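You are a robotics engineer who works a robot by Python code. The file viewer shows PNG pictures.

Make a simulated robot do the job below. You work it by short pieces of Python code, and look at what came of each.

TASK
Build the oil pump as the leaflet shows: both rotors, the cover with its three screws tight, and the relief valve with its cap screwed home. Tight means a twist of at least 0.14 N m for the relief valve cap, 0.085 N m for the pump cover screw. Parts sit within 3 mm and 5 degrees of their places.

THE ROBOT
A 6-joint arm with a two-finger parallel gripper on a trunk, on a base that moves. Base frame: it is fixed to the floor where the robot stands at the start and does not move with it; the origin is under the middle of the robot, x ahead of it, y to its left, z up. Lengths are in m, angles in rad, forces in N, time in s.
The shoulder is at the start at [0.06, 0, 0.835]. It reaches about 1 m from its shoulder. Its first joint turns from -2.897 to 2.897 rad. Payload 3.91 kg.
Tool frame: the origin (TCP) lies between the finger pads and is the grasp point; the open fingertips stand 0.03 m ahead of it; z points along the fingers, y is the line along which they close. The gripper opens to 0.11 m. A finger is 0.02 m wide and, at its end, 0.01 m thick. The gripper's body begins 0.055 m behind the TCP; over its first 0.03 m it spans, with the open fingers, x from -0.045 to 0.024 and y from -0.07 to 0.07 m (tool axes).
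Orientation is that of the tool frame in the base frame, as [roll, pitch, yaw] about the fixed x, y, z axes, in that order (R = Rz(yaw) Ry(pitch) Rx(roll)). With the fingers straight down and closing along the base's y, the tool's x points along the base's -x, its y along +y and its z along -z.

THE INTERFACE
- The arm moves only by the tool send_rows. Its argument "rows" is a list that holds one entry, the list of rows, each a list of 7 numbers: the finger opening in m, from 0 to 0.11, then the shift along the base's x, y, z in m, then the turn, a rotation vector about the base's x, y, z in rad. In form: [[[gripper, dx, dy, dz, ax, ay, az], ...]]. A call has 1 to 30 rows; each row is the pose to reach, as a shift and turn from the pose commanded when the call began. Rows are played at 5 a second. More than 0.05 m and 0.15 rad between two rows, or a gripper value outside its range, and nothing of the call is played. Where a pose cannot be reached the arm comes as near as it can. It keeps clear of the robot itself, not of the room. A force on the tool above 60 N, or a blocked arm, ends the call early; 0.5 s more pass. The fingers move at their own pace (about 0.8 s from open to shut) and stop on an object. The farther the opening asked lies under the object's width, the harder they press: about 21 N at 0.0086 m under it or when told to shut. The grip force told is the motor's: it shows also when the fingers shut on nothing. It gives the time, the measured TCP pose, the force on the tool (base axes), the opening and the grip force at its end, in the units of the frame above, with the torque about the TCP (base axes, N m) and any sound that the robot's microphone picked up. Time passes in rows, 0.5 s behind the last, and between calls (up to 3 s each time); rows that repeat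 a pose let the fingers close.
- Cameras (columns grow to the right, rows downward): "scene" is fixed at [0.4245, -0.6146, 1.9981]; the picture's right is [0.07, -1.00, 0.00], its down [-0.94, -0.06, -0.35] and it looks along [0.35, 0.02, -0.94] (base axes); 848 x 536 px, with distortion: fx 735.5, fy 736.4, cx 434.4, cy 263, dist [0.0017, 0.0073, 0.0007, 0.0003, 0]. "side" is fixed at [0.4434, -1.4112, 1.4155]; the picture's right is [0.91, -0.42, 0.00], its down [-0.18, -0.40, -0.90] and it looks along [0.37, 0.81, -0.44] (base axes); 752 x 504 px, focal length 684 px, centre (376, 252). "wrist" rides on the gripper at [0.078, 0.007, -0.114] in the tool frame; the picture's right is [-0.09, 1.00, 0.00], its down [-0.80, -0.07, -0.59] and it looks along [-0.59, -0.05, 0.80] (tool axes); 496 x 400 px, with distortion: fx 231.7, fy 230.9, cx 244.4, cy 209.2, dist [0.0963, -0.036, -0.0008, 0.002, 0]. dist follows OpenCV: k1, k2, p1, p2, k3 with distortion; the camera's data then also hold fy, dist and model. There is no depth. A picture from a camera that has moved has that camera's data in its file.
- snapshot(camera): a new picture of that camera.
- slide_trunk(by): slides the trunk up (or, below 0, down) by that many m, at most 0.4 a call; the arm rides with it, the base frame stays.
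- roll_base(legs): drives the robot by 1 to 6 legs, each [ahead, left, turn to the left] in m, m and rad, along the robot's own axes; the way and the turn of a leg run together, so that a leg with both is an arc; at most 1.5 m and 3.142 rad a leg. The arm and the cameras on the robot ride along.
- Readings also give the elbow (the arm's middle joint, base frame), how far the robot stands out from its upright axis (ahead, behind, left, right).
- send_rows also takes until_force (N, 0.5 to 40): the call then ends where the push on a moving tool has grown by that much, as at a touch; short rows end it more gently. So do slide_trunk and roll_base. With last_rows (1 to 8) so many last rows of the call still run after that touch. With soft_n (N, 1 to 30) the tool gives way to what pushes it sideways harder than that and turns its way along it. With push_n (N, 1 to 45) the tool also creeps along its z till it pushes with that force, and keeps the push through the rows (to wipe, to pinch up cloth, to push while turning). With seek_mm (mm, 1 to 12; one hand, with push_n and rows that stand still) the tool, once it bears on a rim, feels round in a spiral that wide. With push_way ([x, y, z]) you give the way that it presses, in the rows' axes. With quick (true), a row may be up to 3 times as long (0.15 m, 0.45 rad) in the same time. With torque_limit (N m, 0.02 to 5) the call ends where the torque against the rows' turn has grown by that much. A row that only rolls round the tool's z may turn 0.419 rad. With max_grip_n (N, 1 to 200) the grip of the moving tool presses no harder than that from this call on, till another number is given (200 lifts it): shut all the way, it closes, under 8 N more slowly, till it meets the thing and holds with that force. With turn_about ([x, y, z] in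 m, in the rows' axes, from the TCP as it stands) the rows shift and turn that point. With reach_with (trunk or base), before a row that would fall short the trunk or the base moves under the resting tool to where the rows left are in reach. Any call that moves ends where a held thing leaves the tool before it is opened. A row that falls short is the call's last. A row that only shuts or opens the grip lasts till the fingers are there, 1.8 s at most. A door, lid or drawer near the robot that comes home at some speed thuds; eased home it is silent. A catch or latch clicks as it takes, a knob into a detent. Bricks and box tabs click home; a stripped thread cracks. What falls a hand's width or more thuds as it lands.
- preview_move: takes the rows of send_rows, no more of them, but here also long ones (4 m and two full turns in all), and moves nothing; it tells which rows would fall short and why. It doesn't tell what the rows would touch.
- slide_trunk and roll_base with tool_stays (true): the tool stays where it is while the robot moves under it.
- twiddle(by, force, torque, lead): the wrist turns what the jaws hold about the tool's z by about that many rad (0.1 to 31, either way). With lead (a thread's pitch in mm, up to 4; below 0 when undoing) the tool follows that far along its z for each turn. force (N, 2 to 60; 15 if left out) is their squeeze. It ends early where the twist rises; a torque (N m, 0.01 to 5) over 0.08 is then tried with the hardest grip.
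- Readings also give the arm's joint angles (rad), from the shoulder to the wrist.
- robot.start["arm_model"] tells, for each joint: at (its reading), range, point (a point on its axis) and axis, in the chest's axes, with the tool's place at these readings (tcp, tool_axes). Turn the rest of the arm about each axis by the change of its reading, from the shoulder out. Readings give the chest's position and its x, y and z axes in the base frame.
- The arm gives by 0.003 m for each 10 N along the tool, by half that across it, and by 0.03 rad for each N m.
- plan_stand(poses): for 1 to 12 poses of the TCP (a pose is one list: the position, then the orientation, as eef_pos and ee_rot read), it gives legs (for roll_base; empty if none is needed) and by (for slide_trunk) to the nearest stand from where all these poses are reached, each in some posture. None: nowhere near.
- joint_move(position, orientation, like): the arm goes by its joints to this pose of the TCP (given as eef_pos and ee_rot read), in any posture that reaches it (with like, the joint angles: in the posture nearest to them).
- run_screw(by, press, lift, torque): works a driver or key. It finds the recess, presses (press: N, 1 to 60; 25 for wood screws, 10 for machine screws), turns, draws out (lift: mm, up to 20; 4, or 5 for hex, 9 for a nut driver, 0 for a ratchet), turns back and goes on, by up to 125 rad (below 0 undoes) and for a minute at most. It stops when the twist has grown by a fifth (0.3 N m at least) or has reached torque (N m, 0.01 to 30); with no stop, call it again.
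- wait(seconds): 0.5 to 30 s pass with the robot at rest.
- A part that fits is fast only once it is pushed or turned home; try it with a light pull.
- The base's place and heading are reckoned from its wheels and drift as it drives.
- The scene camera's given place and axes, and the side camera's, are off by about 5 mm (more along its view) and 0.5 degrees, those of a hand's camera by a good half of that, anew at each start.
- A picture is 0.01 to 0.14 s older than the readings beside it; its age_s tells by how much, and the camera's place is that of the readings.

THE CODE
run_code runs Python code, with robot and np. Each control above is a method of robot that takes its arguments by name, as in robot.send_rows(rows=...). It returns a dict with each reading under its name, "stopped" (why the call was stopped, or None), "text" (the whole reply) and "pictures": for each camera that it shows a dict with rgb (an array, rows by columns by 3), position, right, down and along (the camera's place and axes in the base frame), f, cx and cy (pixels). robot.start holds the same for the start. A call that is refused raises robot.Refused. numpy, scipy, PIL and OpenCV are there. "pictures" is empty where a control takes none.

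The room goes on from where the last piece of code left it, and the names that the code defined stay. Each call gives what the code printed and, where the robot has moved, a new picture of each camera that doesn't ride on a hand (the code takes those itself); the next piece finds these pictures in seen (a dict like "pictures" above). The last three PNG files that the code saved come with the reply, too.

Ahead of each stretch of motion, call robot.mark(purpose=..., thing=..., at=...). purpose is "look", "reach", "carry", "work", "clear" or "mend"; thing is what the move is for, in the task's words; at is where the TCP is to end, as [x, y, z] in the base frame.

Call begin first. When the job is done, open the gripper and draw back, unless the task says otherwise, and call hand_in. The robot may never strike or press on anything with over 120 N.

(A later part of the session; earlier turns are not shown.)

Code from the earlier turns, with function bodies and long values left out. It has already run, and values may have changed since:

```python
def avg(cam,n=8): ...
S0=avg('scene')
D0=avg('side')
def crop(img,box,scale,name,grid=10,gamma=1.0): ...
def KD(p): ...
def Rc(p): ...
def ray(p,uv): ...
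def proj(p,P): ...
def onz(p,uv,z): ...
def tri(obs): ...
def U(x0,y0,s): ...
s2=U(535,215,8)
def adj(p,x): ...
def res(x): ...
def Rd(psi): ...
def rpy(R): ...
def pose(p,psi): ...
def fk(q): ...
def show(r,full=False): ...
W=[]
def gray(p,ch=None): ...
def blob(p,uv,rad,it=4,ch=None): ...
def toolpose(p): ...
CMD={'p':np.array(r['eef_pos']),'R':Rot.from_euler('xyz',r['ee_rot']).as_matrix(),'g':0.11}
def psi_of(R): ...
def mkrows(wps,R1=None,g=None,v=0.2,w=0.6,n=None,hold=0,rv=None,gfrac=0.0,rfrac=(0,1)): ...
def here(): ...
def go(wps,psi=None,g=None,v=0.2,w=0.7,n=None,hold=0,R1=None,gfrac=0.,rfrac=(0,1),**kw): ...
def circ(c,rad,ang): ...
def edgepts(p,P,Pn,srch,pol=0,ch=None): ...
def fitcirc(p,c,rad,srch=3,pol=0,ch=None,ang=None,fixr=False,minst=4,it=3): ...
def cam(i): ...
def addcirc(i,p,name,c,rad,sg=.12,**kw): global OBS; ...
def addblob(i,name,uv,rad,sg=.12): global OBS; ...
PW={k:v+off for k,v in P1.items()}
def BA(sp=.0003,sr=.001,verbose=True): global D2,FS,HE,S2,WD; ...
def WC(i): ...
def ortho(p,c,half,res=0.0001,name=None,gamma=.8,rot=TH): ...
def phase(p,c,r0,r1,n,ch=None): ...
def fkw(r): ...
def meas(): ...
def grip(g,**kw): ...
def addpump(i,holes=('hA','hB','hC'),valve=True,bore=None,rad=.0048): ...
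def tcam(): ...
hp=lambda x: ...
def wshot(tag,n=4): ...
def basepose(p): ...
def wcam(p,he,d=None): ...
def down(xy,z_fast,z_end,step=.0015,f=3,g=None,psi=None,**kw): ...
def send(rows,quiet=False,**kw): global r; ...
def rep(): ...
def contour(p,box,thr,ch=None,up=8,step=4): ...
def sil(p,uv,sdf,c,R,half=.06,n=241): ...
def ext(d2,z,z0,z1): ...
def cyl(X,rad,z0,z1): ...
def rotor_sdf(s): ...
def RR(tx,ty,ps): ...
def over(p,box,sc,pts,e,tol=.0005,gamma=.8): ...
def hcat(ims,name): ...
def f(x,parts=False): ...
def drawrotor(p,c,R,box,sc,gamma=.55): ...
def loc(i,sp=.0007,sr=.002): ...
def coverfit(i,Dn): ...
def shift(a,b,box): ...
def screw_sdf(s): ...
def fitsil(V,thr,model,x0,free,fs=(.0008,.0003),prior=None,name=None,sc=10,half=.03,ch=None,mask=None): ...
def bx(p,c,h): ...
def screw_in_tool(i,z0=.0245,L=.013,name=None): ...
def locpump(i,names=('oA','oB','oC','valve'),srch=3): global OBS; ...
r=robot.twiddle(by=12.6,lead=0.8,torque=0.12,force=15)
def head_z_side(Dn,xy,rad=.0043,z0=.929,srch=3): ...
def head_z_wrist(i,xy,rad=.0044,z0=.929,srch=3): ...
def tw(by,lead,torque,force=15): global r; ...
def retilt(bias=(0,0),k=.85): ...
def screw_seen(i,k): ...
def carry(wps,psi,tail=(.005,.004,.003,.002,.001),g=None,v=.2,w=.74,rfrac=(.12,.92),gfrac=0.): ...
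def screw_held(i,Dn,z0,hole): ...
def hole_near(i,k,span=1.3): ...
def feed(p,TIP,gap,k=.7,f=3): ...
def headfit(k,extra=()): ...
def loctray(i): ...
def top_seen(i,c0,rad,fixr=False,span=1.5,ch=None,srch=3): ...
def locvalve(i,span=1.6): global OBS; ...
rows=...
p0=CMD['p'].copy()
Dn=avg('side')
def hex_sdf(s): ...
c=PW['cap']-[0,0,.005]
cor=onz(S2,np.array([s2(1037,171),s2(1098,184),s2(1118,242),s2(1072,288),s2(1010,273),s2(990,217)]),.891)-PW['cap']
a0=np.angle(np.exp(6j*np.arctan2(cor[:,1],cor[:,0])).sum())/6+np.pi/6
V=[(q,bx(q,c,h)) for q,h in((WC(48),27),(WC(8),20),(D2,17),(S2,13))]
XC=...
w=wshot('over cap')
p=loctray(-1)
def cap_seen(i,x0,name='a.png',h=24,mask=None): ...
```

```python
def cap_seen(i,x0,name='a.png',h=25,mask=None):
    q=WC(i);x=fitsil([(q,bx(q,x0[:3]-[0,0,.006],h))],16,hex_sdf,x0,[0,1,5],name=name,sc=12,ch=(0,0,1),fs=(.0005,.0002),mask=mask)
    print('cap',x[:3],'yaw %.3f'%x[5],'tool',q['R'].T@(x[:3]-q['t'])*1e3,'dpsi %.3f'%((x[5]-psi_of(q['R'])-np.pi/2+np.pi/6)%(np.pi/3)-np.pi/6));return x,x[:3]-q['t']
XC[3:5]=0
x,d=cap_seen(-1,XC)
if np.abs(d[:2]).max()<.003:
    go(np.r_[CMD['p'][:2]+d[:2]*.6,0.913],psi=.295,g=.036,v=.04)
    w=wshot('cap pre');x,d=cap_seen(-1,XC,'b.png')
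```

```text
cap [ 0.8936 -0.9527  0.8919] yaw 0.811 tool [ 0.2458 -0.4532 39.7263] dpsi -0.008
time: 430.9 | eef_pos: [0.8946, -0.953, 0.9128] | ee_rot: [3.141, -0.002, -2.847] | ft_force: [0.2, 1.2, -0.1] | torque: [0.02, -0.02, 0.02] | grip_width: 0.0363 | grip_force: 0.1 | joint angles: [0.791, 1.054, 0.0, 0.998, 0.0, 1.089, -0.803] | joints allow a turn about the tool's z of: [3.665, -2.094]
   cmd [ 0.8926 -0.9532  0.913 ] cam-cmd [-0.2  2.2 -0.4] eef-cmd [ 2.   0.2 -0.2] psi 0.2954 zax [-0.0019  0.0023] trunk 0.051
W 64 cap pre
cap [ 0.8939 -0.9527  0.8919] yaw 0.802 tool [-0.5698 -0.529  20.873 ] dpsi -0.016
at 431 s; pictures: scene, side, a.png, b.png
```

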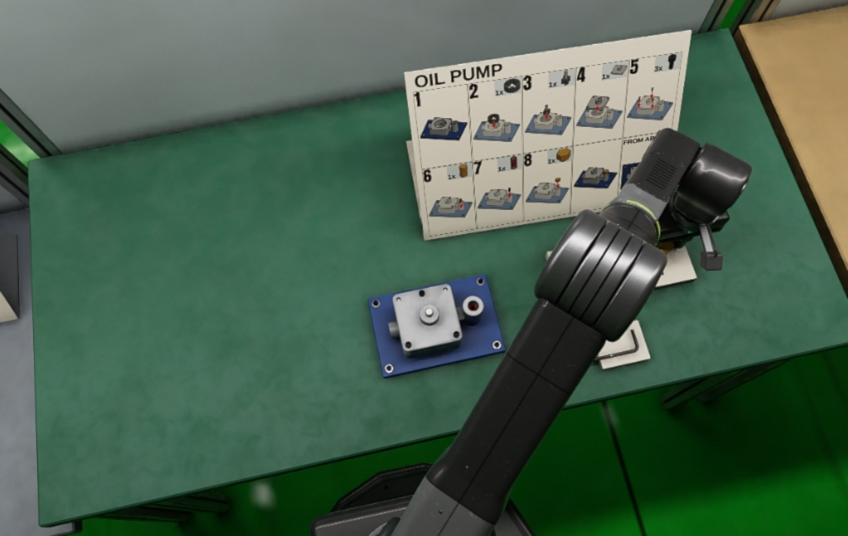

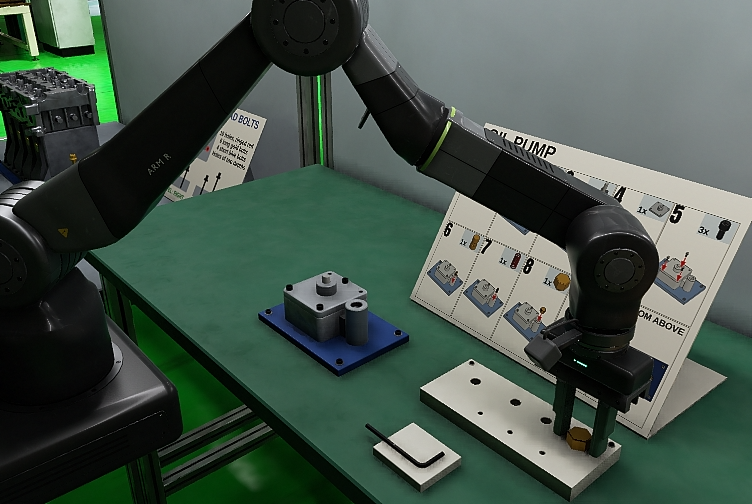

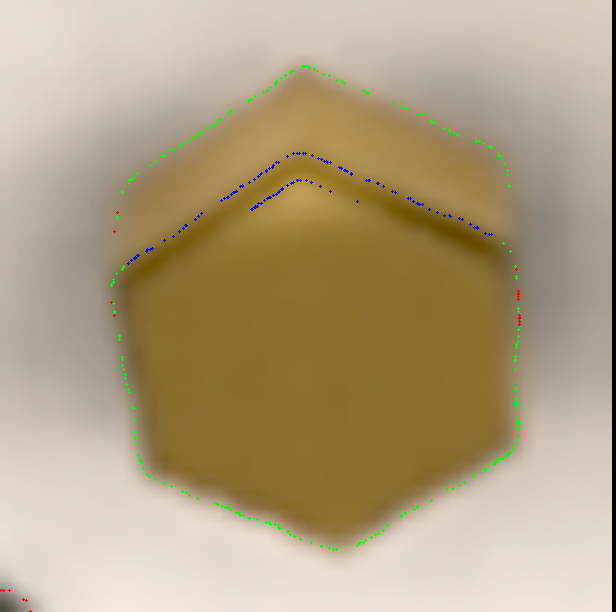

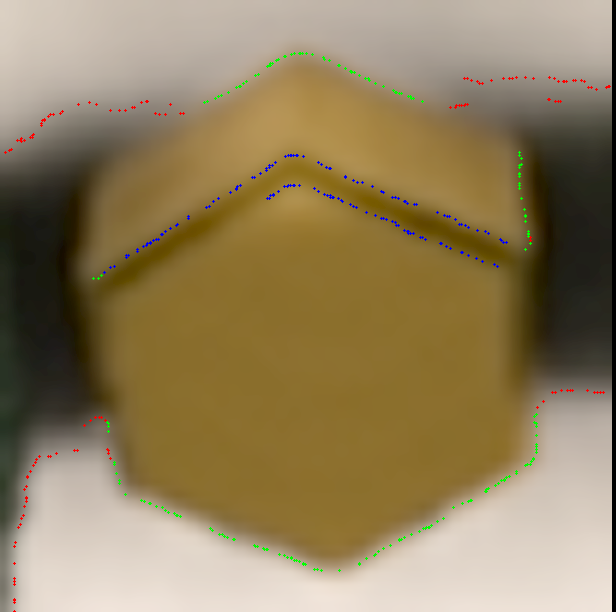

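```python
dd=CMD['R']@[-.0005,-.0003,0]
send([[0.,float(dd[0]),float(dd[1]),0,0,0,0]]*5)
w=wshot('cap grip');x,d=cap_seen(-1,XC,'b.png');p=WC(-1);CAPT=p['R'].T@d
if .021<r['grip_width']<.026 and r['grip_force']>15:
    robot.mark(purpose='carry',thing='relief valve cap',at=[0.7527,-0.6442,0.97])
    p0=CMD['p'].copy()
    carry([p0+[0,0,.03],[0.872,-0.92,0.98],[0.79,-0.73,1.005],[0.759,-0.658,1.003],[0.7527,-0.6443,0.984]],psi=2.39,tail=(.004,.003,.002,.001),rfrac=(.07,.97))
    w=wshot('cap over');Dn=avg('side')
    hcat([crop(w['rgb'],(195,125,287,215),8,None,gamma=.6),crop(Dn['rgb'],(325,250,390,320),10,None,gamma=.7)],'a.png')
    crop(w['rgb'],(0,0,496,260),3,'c.png',grid=20)
```

```text
time: 432.5 | eef_pos: [0.8947, -0.9528, 0.9127] | ee_rot: [3.139, -0.002, -2.847] | ft_force: [-0.2, -0.8, 0.2] | mean force: [-0.46, 0.07, 0.53] | torque: [-0.01, -0.03, -0.02] | grip_width: 0.0264 | grip_force: 20.6 | joint angles: [0.789, 1.056, 0.0, 0.997, 0.0, 1.091, -0.803] | joints allow a turn about the tool's z of: [3.665, -2.094]
   cmd [ 0.8932 -0.9533  0.913 ] cam-cmd [-0.7  2.6 -0.5] eef-cmd [ 1.5  0.5 -0.3] psi 0.2954 zax [-0.0029  0.0029] trunk 0.051
W 65 cap grip
cap [ 0.8939 -0.9523  0.8919] yaw 0.812 tool [-0.4529 -0.2101 20.815 ] dpsi -0.007
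at 433 s; pictures: scene, side, b.png
```

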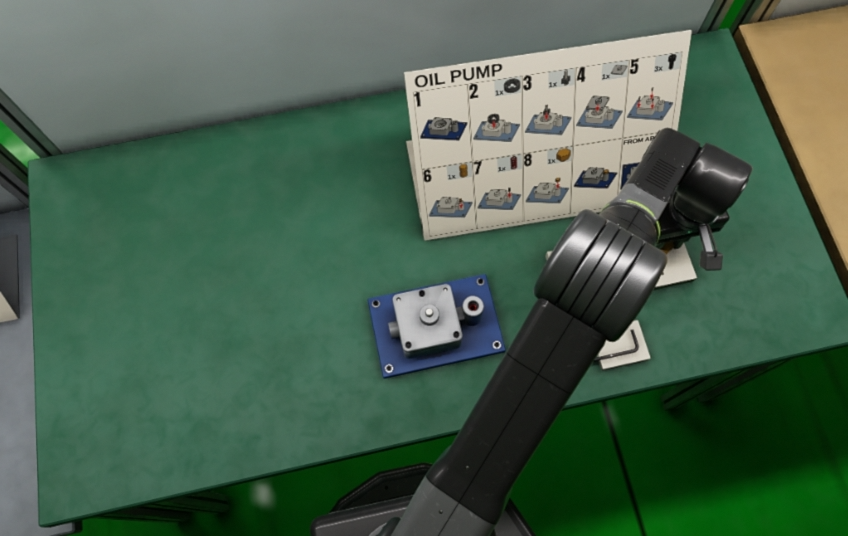

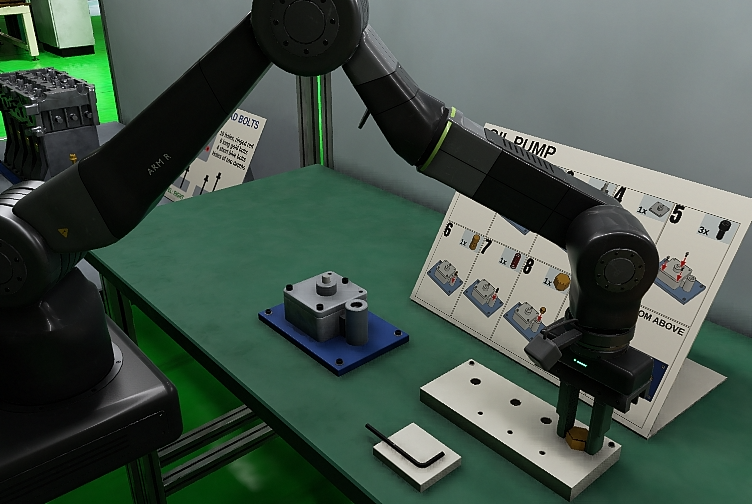

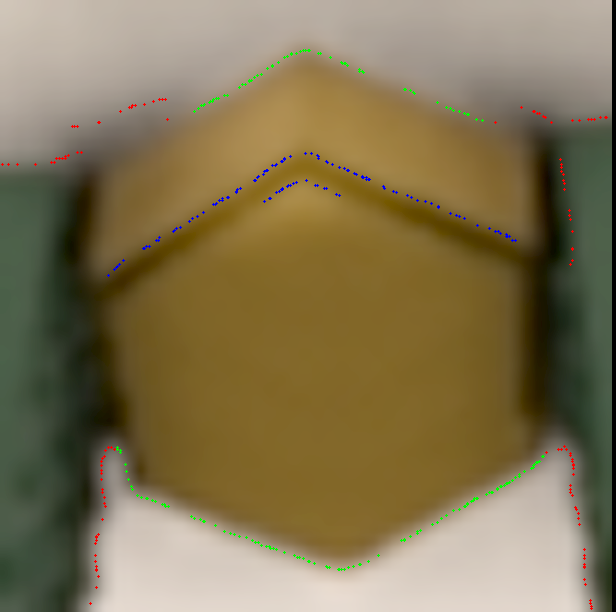

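```python
robot.mark(purpose='carry',thing='relief valve cap',at=[0.7527,-0.6442,0.97])
p0=CMD['p'].copy()
carry([p0+[0,0,.03],[0.872,-0.92,0.98],[0.79,-0.73,1.005],[0.759,-0.658,1.003],[0.7528,-0.6446,0.984]],psi=2.39,tail=(.004,.003,.002,.001),rfrac=(.07,.97))
w=wshot('cap over');Dn=avg('side')
hcat([crop(w['rgb'],(195,125,287,215),8,None,gamma=.6),crop(Dn['rgb'],(325,250,390,320),10,None,gamma=.7)],'a.png')
crop(w['rgb'],(0,0,496,260),3,'c.png',grid=20)
```

```text
time: 437.1 | eef_pos: [0.7525, -0.6437, 0.9849] | ee_rot: [3.14, 0.003, -0.756] | ft_force: [-1.0, 1.2, -0.6] | torque: [-0.03, -0.02, 0.02] | grip_width: 0.0264 | grip_force: 21.0 | joint angles: [0.278, 0.511, 0.0, 1.82, 0.0, 0.812, -2.382] | joints allow a turn about the tool's z of: [5.411, -0.524]
   cmd [ 0.7528 -0.6446  0.984 ] cam-cmd [-0.2  0.9 -0.3] eef-cmd [-0.3  0.9  0.9] psi 2.3851 zax [-0.0031 -0.0005] trunk 0.051
W 66 cap over
at 437 s; pictures: scene, side, a.png, c.png
```

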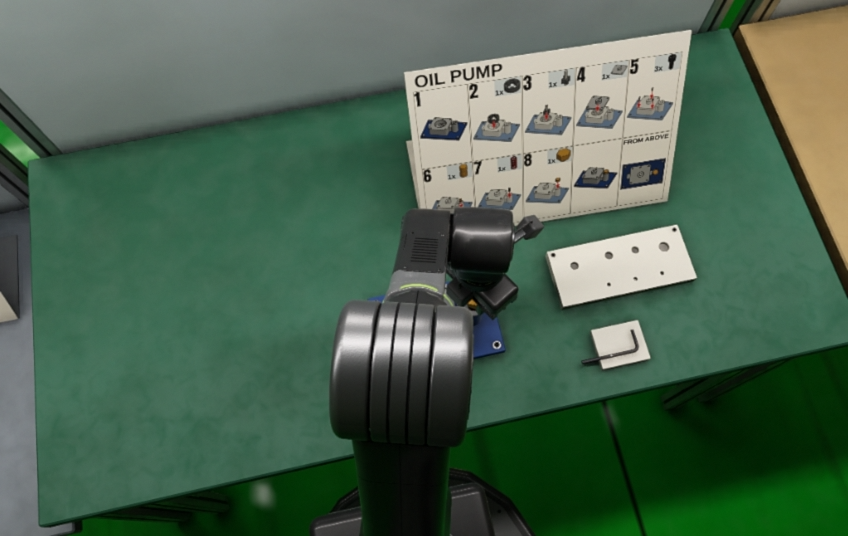

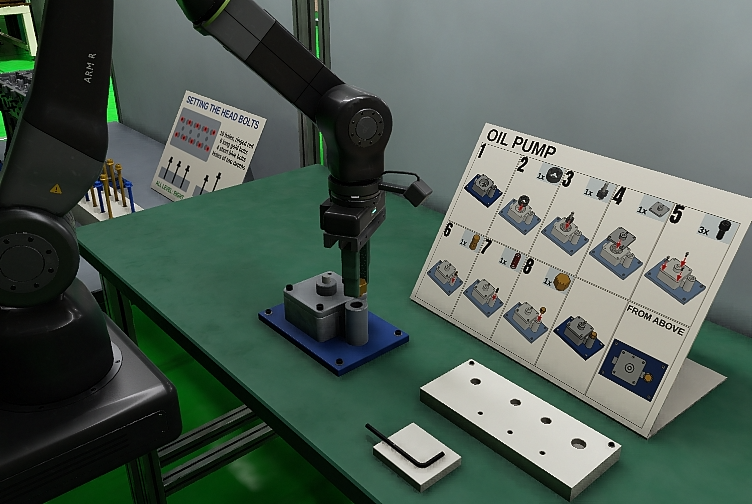

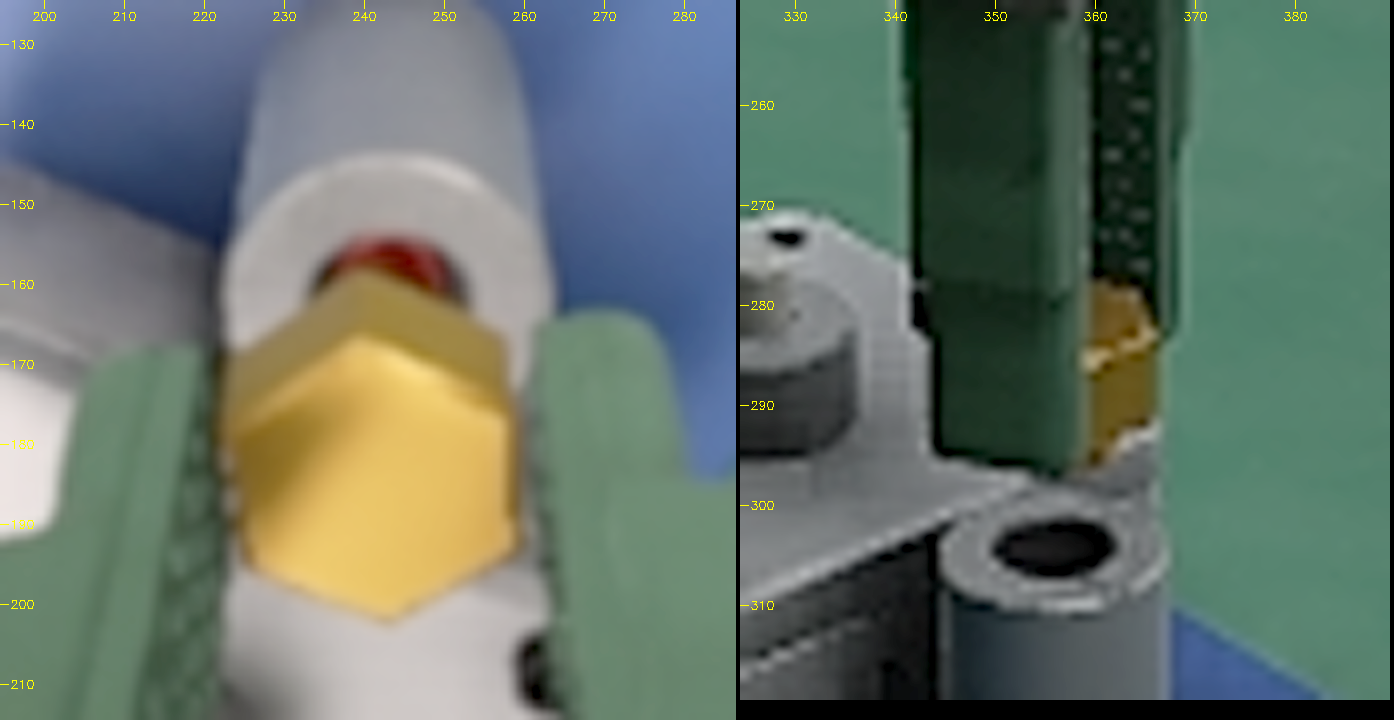

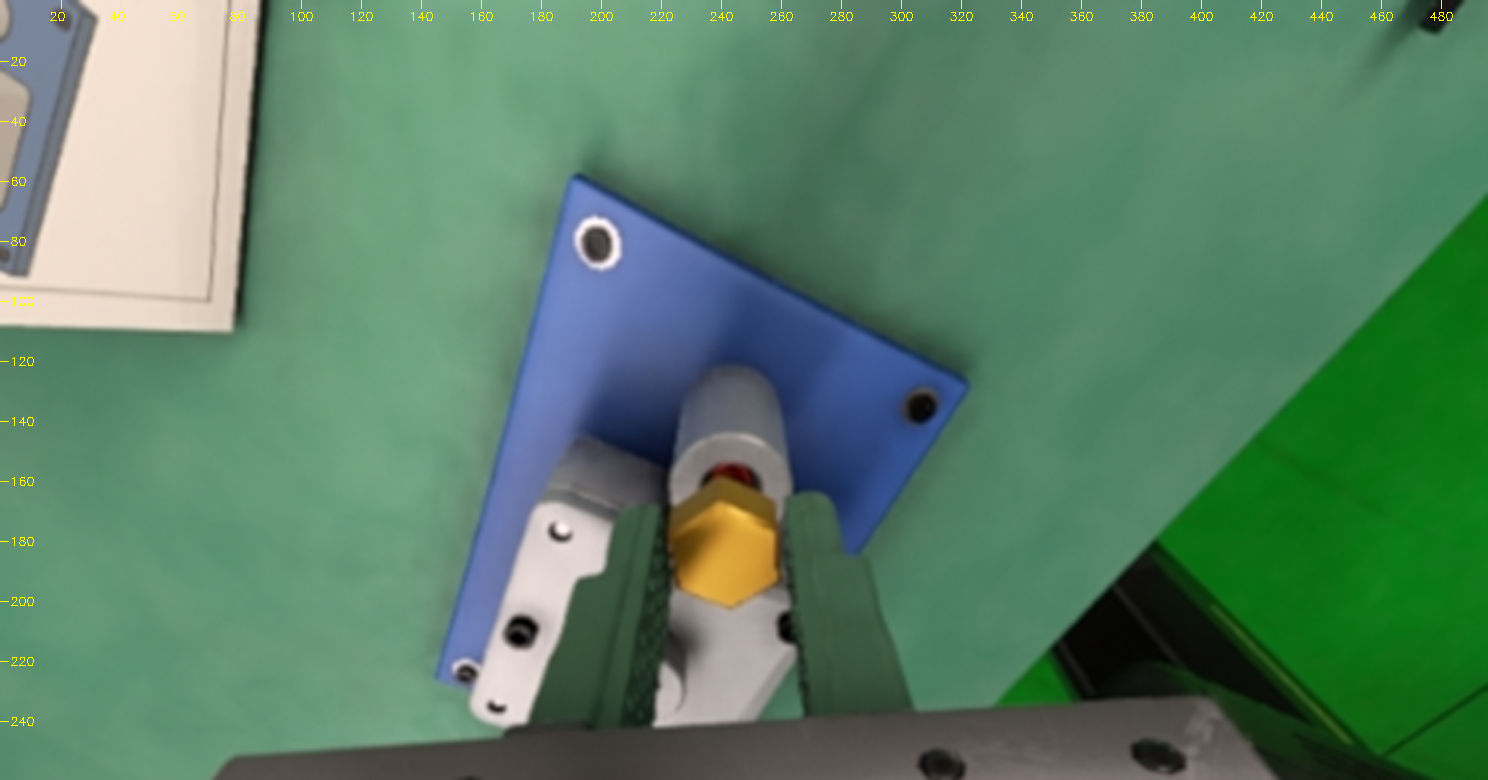

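```python
p=locvalve(-1,1.3)
x0=XC.copy();x0[:3]=p['t']+p['R']@CAPT;x0[5]=psi_of(p['R'])+np.pi/2
x,d=cap_seen(-1,x0,'b.png');e=(p['t']+p['R']@(CAPT+[0,0,.015])-PW['valve']);print('cap-valve',e*1e3,(x[:3]-PW['valve'])*1e3)
if np.abs(e[:2]).max()<.003:
    down(CMD['p'][:2]-e[:2],0.977,0.961,.001,f=3)
    w=wshot('cap on');Dn=avg('side');p=WC(-1)
    c2,rad,e2,n=fitcirc(p,PW['valve'],.016,pol=0,srch=3,ang=psi_of(p['R'])+np.pi+np.linspace(-.9,.9,40),fixr=True);print('cap-valve',(p['t']+p['R']@(CAPT+[0,0,.0143])-c2)*1e3,e2,n)
    hcat([crop(w['rgb'],(195,125,287,215),8,None,gamma=.6),crop(Dn['rgb'],(325,250,390,320),10,None,gamma=.7)],'a.png')
```

```text
valve in [-1.459   0.3624  0.    ] 0.07694734794411011 50
valve out [-1.6159  0.5751  0.    ] 0.016462707778971384 0.07853620621795301 49
loc 66 cost 1.9 d [ 1.3 -0.3 -0.4 -0.1 -0.4  0. ] t [ 0.7539 -0.6443  0.9838] t-cmd [ 1.1  0.3 -0.2] zax [-0.0018 -0.    ] psi 2.3867
cap [ 0.754  -0.6432  0.963 ] yaw 3.969 tool [-0.681  -0.8031 20.8145] dpsi 0.012
cap-valve [ 0.9839  0.3632 19.6365] [ 1.2509  0.9515 34.6365]
time: 440.3 | eef_pos: [0.7521, -0.6445, 0.9671] | ee_rot: [3.14, 0.001, -0.756] | ft_force: [1.0, 1.5, -0.5] | torque: [-0.02, -0.08, -0.02] | grip_width: 0.0264 | grip_force: 21.0 | joint angles: [0.279, 0.545, 0.0, 1.838, 0.0, 0.759, -2.382] | joints allow a turn about the tool's z of: [5.411, -0.524] | stopped in row 14: the force on the tool changed by as much as was asked; the commanded pose now lies on the row's line, as far along as the tool got
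   cmd [ 0.7518 -0.645   0.9669] cam-cmd [-0.5  0.4 -0.2] eef-cmd [0.3 0.5 0.2] psi 2.3864 zax [-0.0021  0.0005] trunk 0.051
W 67 cap on
cap-valve [-0.5061 -1.6362  3.401 ] 0.24148177318292913 32
at 440 s; pictures: scene, side, b.png, a.png
```

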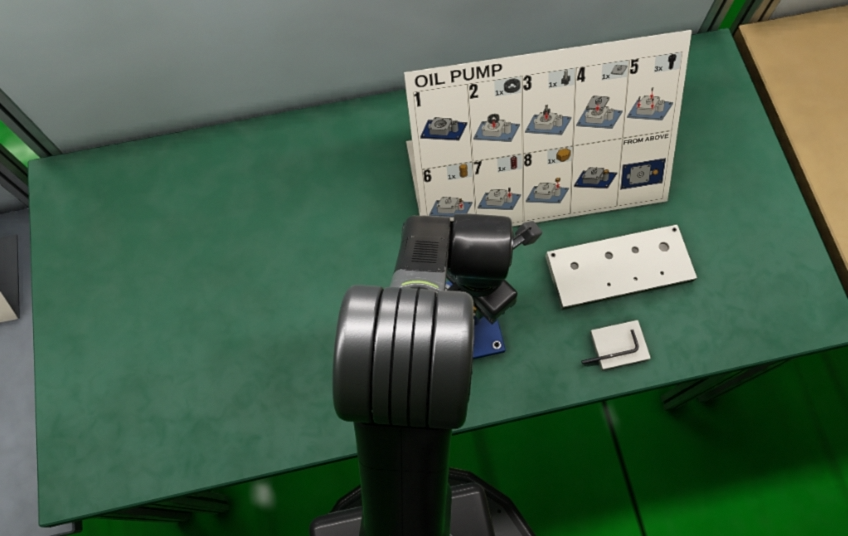

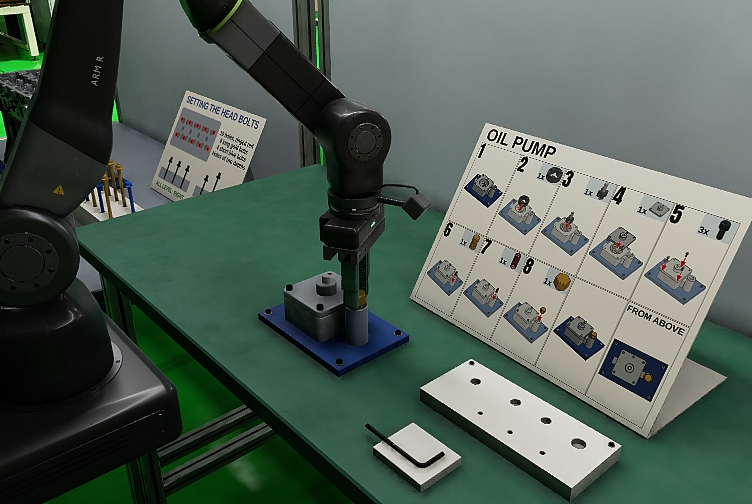

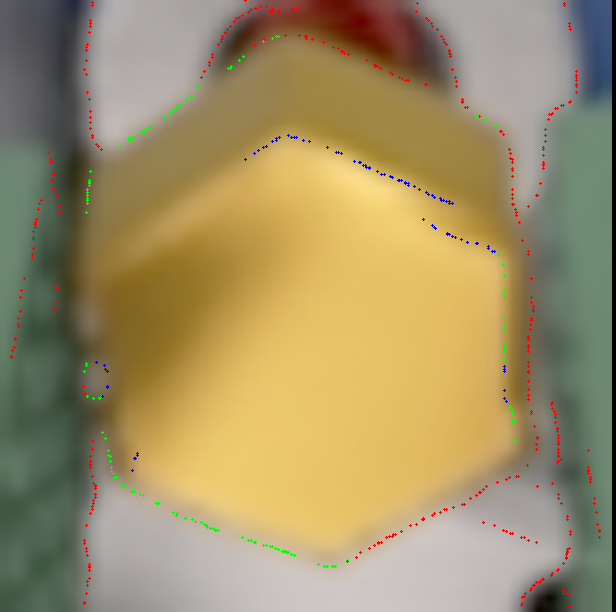

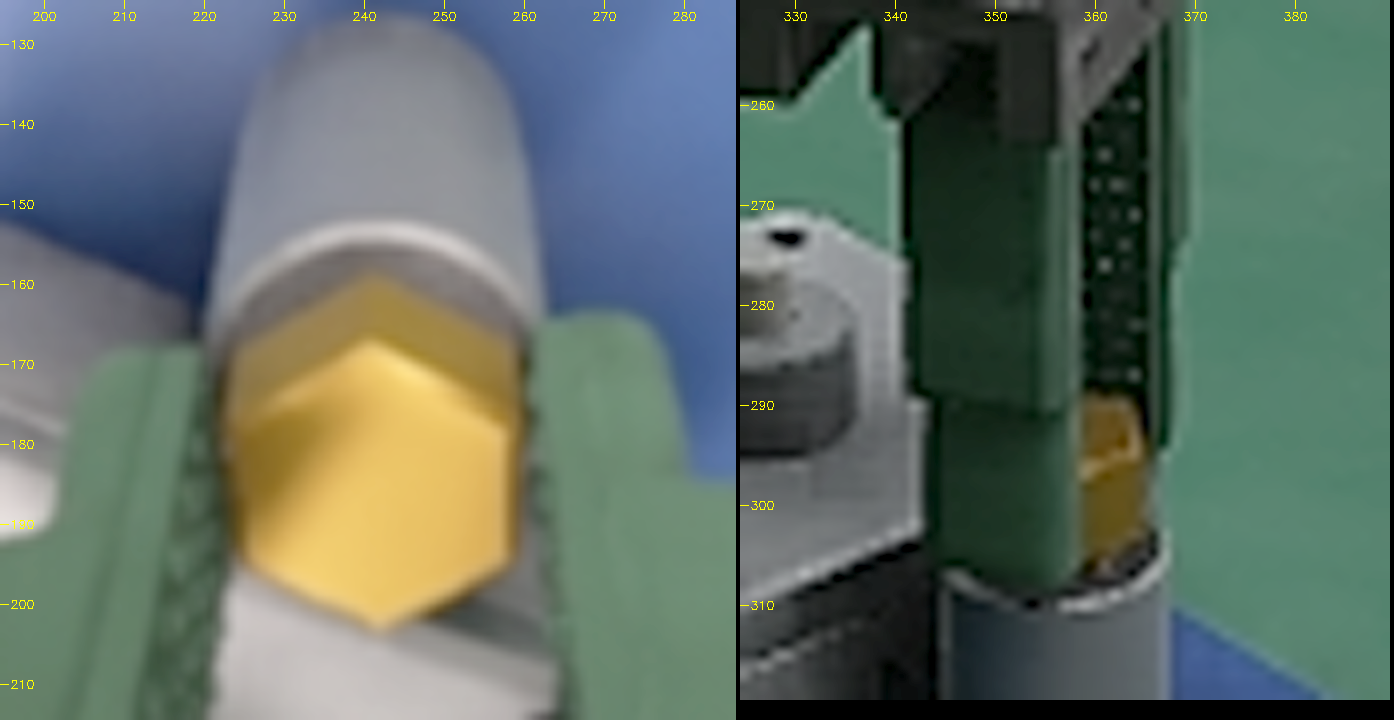

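```python
robot.mark(purpose='work',thing='relief valve cap',at=[0.7527,-0.6442,0.9635])
ang=np.cumsum([.12,.25]+[.36]*11+[.25,.12])
rows=[[0.,.0004,.0006,0,0,0,-float(a)] for a in ang]
send(rows,push_n=4,torque_limit=.15)
w=wshot('cap stroke1');Dn=avg('side');p=WC(-1);print(p['t'])
hcat([crop(w['rgb'],(195,125,287,215),8,None,gamma=.6),crop(Dn['rgb'],(325,250,390,320),10,None,gamma=.7)],'a.png')
```

```text
time: 443.7 | eef_pos: [0.7528, -0.6445, 0.9658] | ee_rot: [3.14, 0.002, 0.825] | ft_force: [0.8, -2.4, 4.2] | torque: [0.0, 0.0, 0.01] | grip_width: 0.0264 | grip_force: 21.4 | joint angles: [0.276, 0.546, 0.0, 1.841, -0.005, 0.752, 2.327] | joints allow a turn about the tool's z of: [0.698, -5.236]
   cmd [ 0.752  -0.6441  0.9652] cam-cmd [-0.8  0.4 -0.6] eef-cmd [ 0.8 -0.4  0.6] psi -2.3208 zax [ 0.     -0.0031] trunk 0.051
W 68 cap stroke1
[ 0.752  -0.6441  0.9652]
at 444 s; pictures: scene, side, a.png
```

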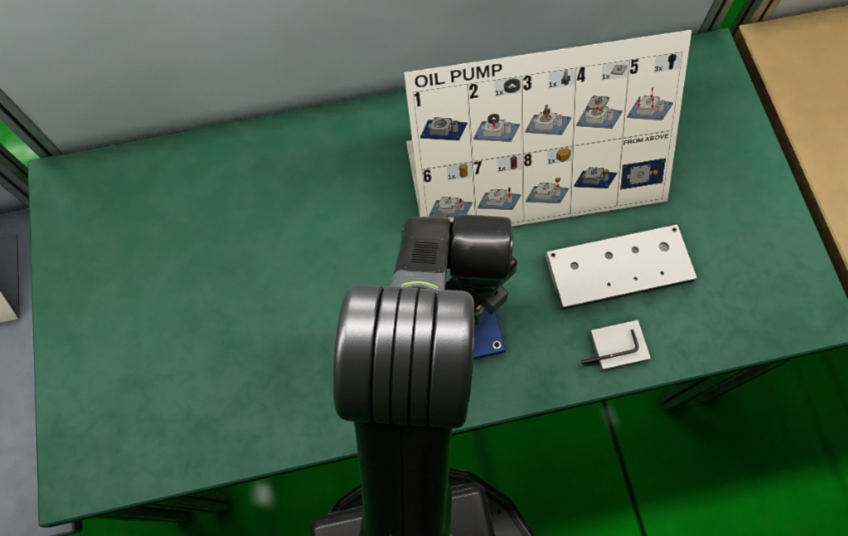

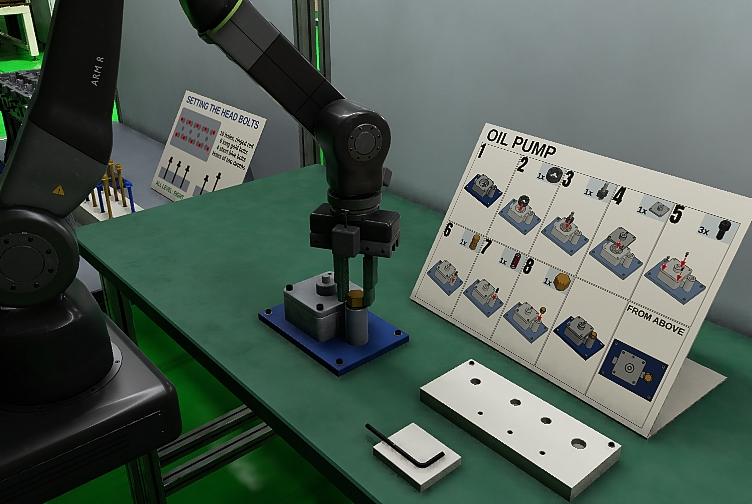

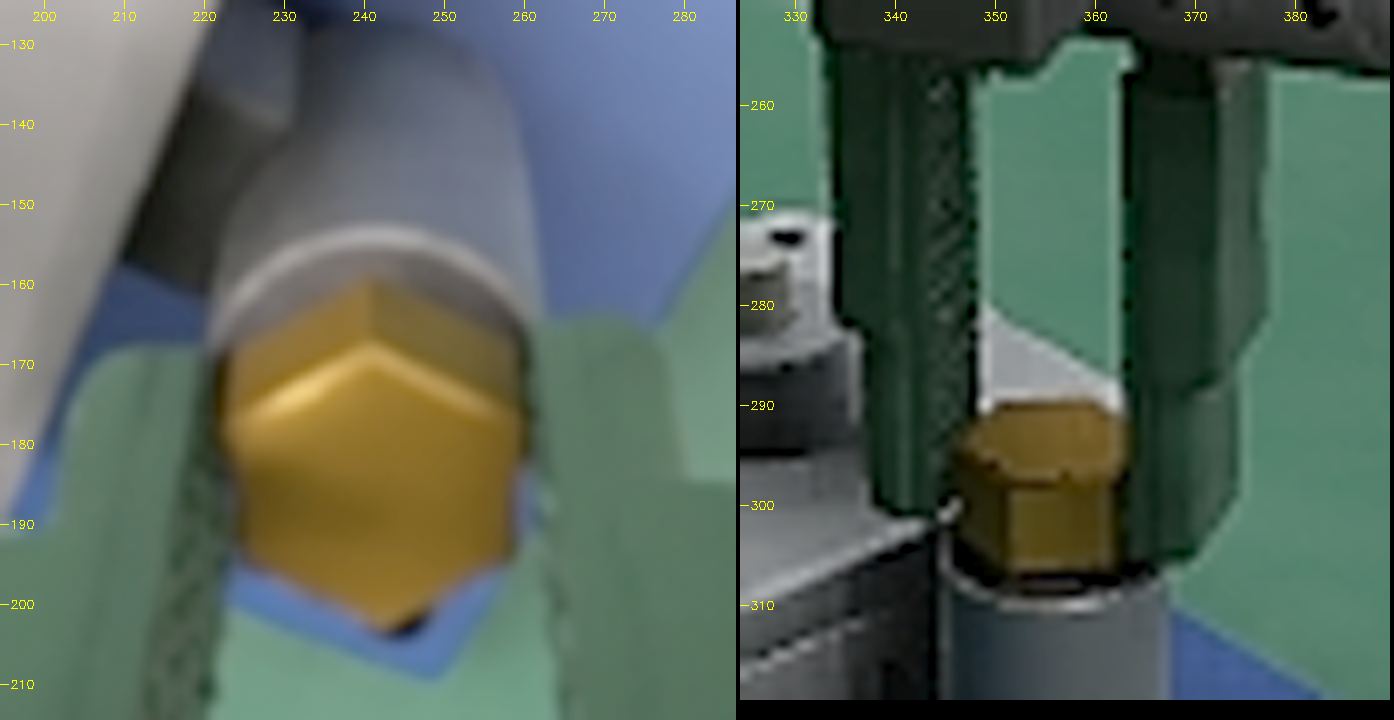

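```python
tw(20,1.5,.22,force=21)
w=wshot('cap tw');Dn=avg('side');p=WC(-1);print(p['t'])
hcat([crop(w['rgb'],(195,125,287,215),8,None,gamma=.6),crop(Dn['rgb'],(325,250,390,320),10,None,gamma=.7)],'a.png')
```

```text
time: 482.6 | eef_pos: [0.7524, -0.6441, 0.9615] | ee_rot: [3.129, -0.001, -2.602] | ft_force: [0.4, 0.1, 0.9] | mean force: [-0.28, 0.33, -0.22] | torque: [0.01, 0.01, -0.01] | grip_width: 0.0415 | grip_force: 0.0 | joint angles: [0.284, 0.559, 0.0, 1.834, 0.014, 0.756, -0.553] | fingers rolled: 13.858 | strokes: 7 | stopped: the twist at the wrist rose to the torque asked for
stopped: the twist at the wrist rose to the torque asked for
[ 0.7521 -0.6444  0.9618] 0.5390872042532128 [-0.0079  0.0102]
W 69 cap tw
[ 0.7521 -0.6443  0.9618]
at 483 s; pictures: scene, side, a.png
```

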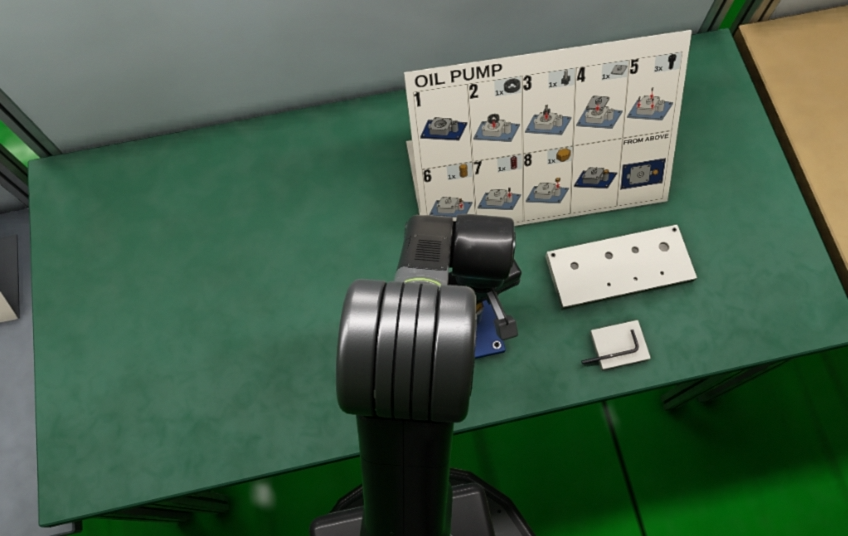

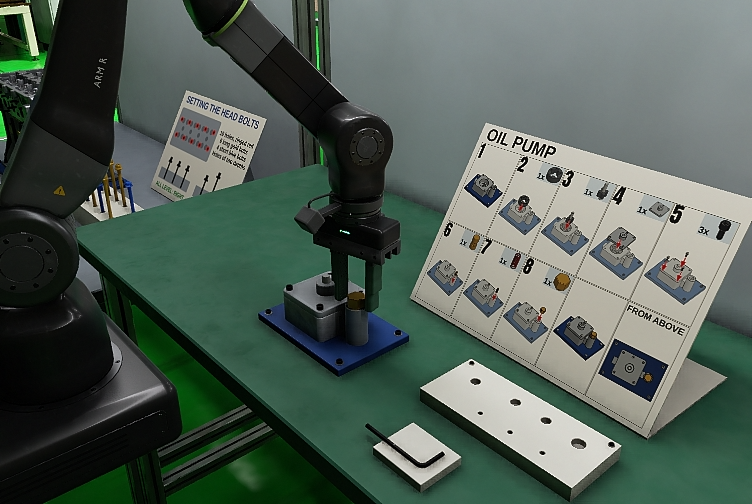

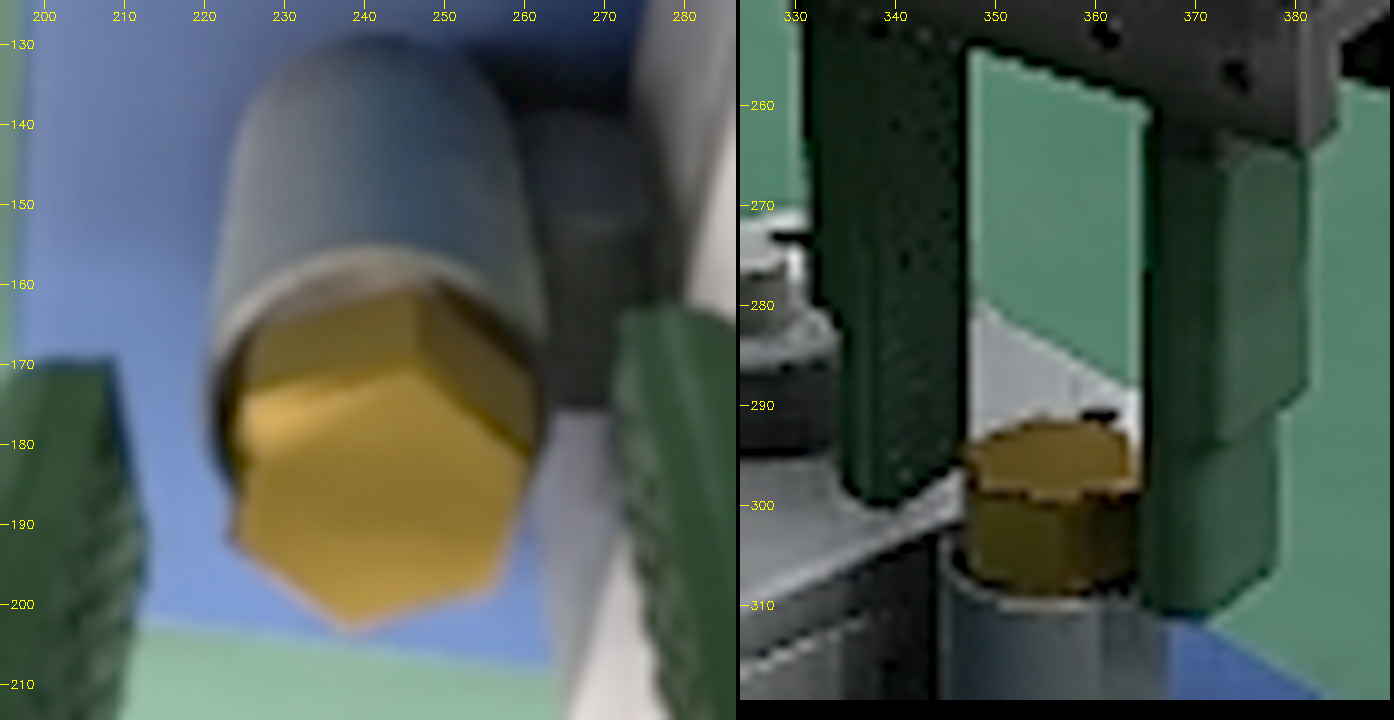

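```python
robot.mark(purpose='clear',thing='relief valve cap',at=[0.74,-0.80,1.08])
p0=CMD['p'].copy()
go([p0+[0,0,.04],[0.748,-0.70,1.05],[0.74,-0.80,1.08]],psi=.29,g=.07,v=.18,rfrac=(.2,1),gfrac=.1)
Sn=avg('scene');Dn=avg('side');Dq=D2|{'rgb':Dn['rgb']};Sq=S2|{'rgb':Sn['rgb']}
hcat([crop(Sn['rgb'],(380,270,495,365),7,None),crop(Dn['rgb'],(270,260,385,355),7,None,gamma=.7)],'a.png')
for k in 'ABC': print(k,head_z_side(Dn,PW['h'+k]+[0,.0003,0],z0=.927))
c=PW['valve']+[0,0,.007];q=WC(69)
best=None
V=[(Dq,(346,288,366,300)),(Sq,bx(Sq,c+[0,0,.007],10))]
cor=onz(q,np.array([U(195,125,8)(*a) for a in[(418,374),(530,460),(497,590),(350,633),(236,545),(256,420)]]),.9423);cc=cor.mean(0);print('cap top centre if z=.9423',(cc-PW['valve'])*1e3)
print('cap top from two cameras',(tri([(q,proj(q,cc)),(Dq,U(325,250,10)(1053-740,460))])[0]-PW['valve'])*1e3,'cap height on tray',(XC[2]-PW['tFR'][2])*1e3)
for nm,b in {'key':(575,315,655,372),'leaflet':(400,60,560,200),'plate':(360,358,440,385)}.items(): 
    try: print(nm,shift(S0,Sn,b))
    except Exception as ex: print(nm,'hidden')
print('key side',shift(D0,Dn,(360,415,465,495)),'leaflet side',shift(D0,Dn,(560,180,740,420)))
```

```text
time: 485.4 | eef_pos: [0.7406, -0.7998, 1.0796] | ee_rot: [3.125, 0.004, -2.853] | ft_force: [0.0, -0.2, 0.9] | torque: [0.02, 0.0, 0.01] | grip_width: 0.0703 | grip_force: 0.0 | joint angles: [0.661, 0.424, 0.0, 1.593, 0.016, 1.129, -0.677] | joints allow a turn about the tool's z of: [3.665, -2.269]
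   cmd [ 0.74 -0.8   1.08] cam-cmd [-0.4  0.5  0.1] eef-cmd [ 0.6  0.2 -0.4] psi 0.2883 zax [0.0019 0.0161] trunk 0.051
A (np.float64(0.9264988180334255), array([51.6357]))
B (np.float64(0.9260327959642598), array([94.2952]))
C (np.float64(0.9263211661505029), array([48.1578]))
cap top centre if z=.9423 [ 0.0808  0.7703 13.9501]
cap top from two cameras [ 0.3017  0.8947 13.4662] cap height on tray 13.808119053249413
key [-0.551   0.3107]
leaflet [-0.0076 -0.0035]
plate hidden
key side [ 0.0397 -0.006 ] leaflet side [-0.0124 -0.0059]
at 485 s; pictures: scene, side, a.png
```

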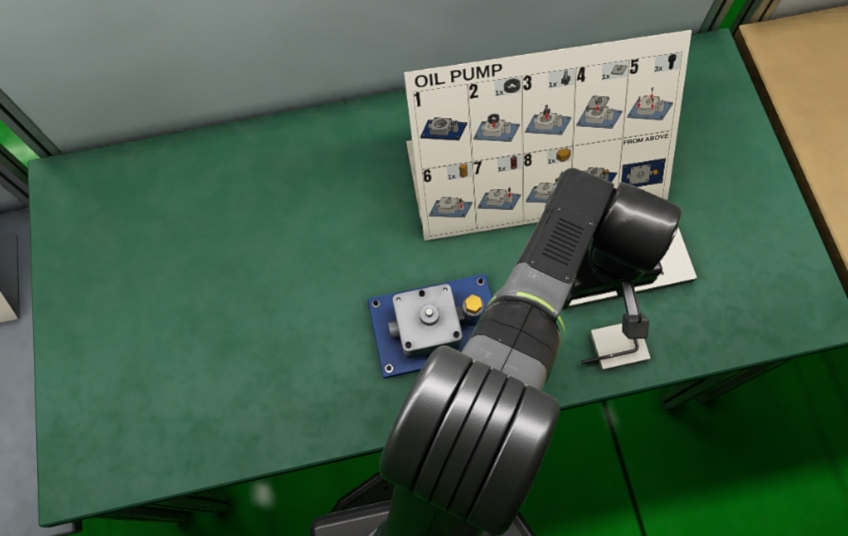

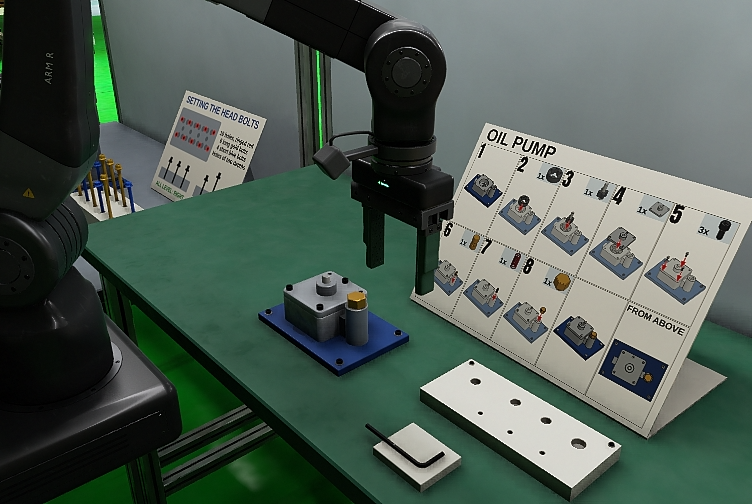

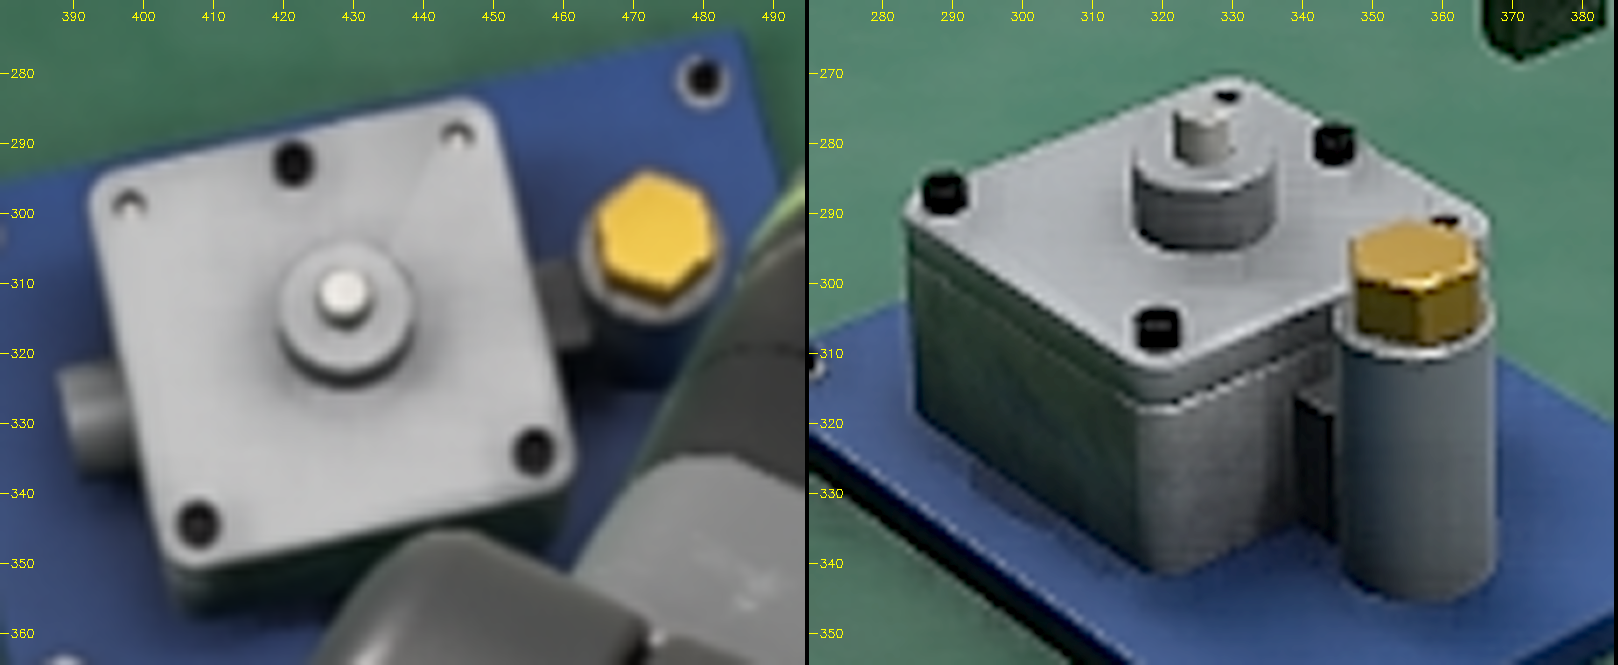

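Request:
hand_in()

```text
Handed in.
```

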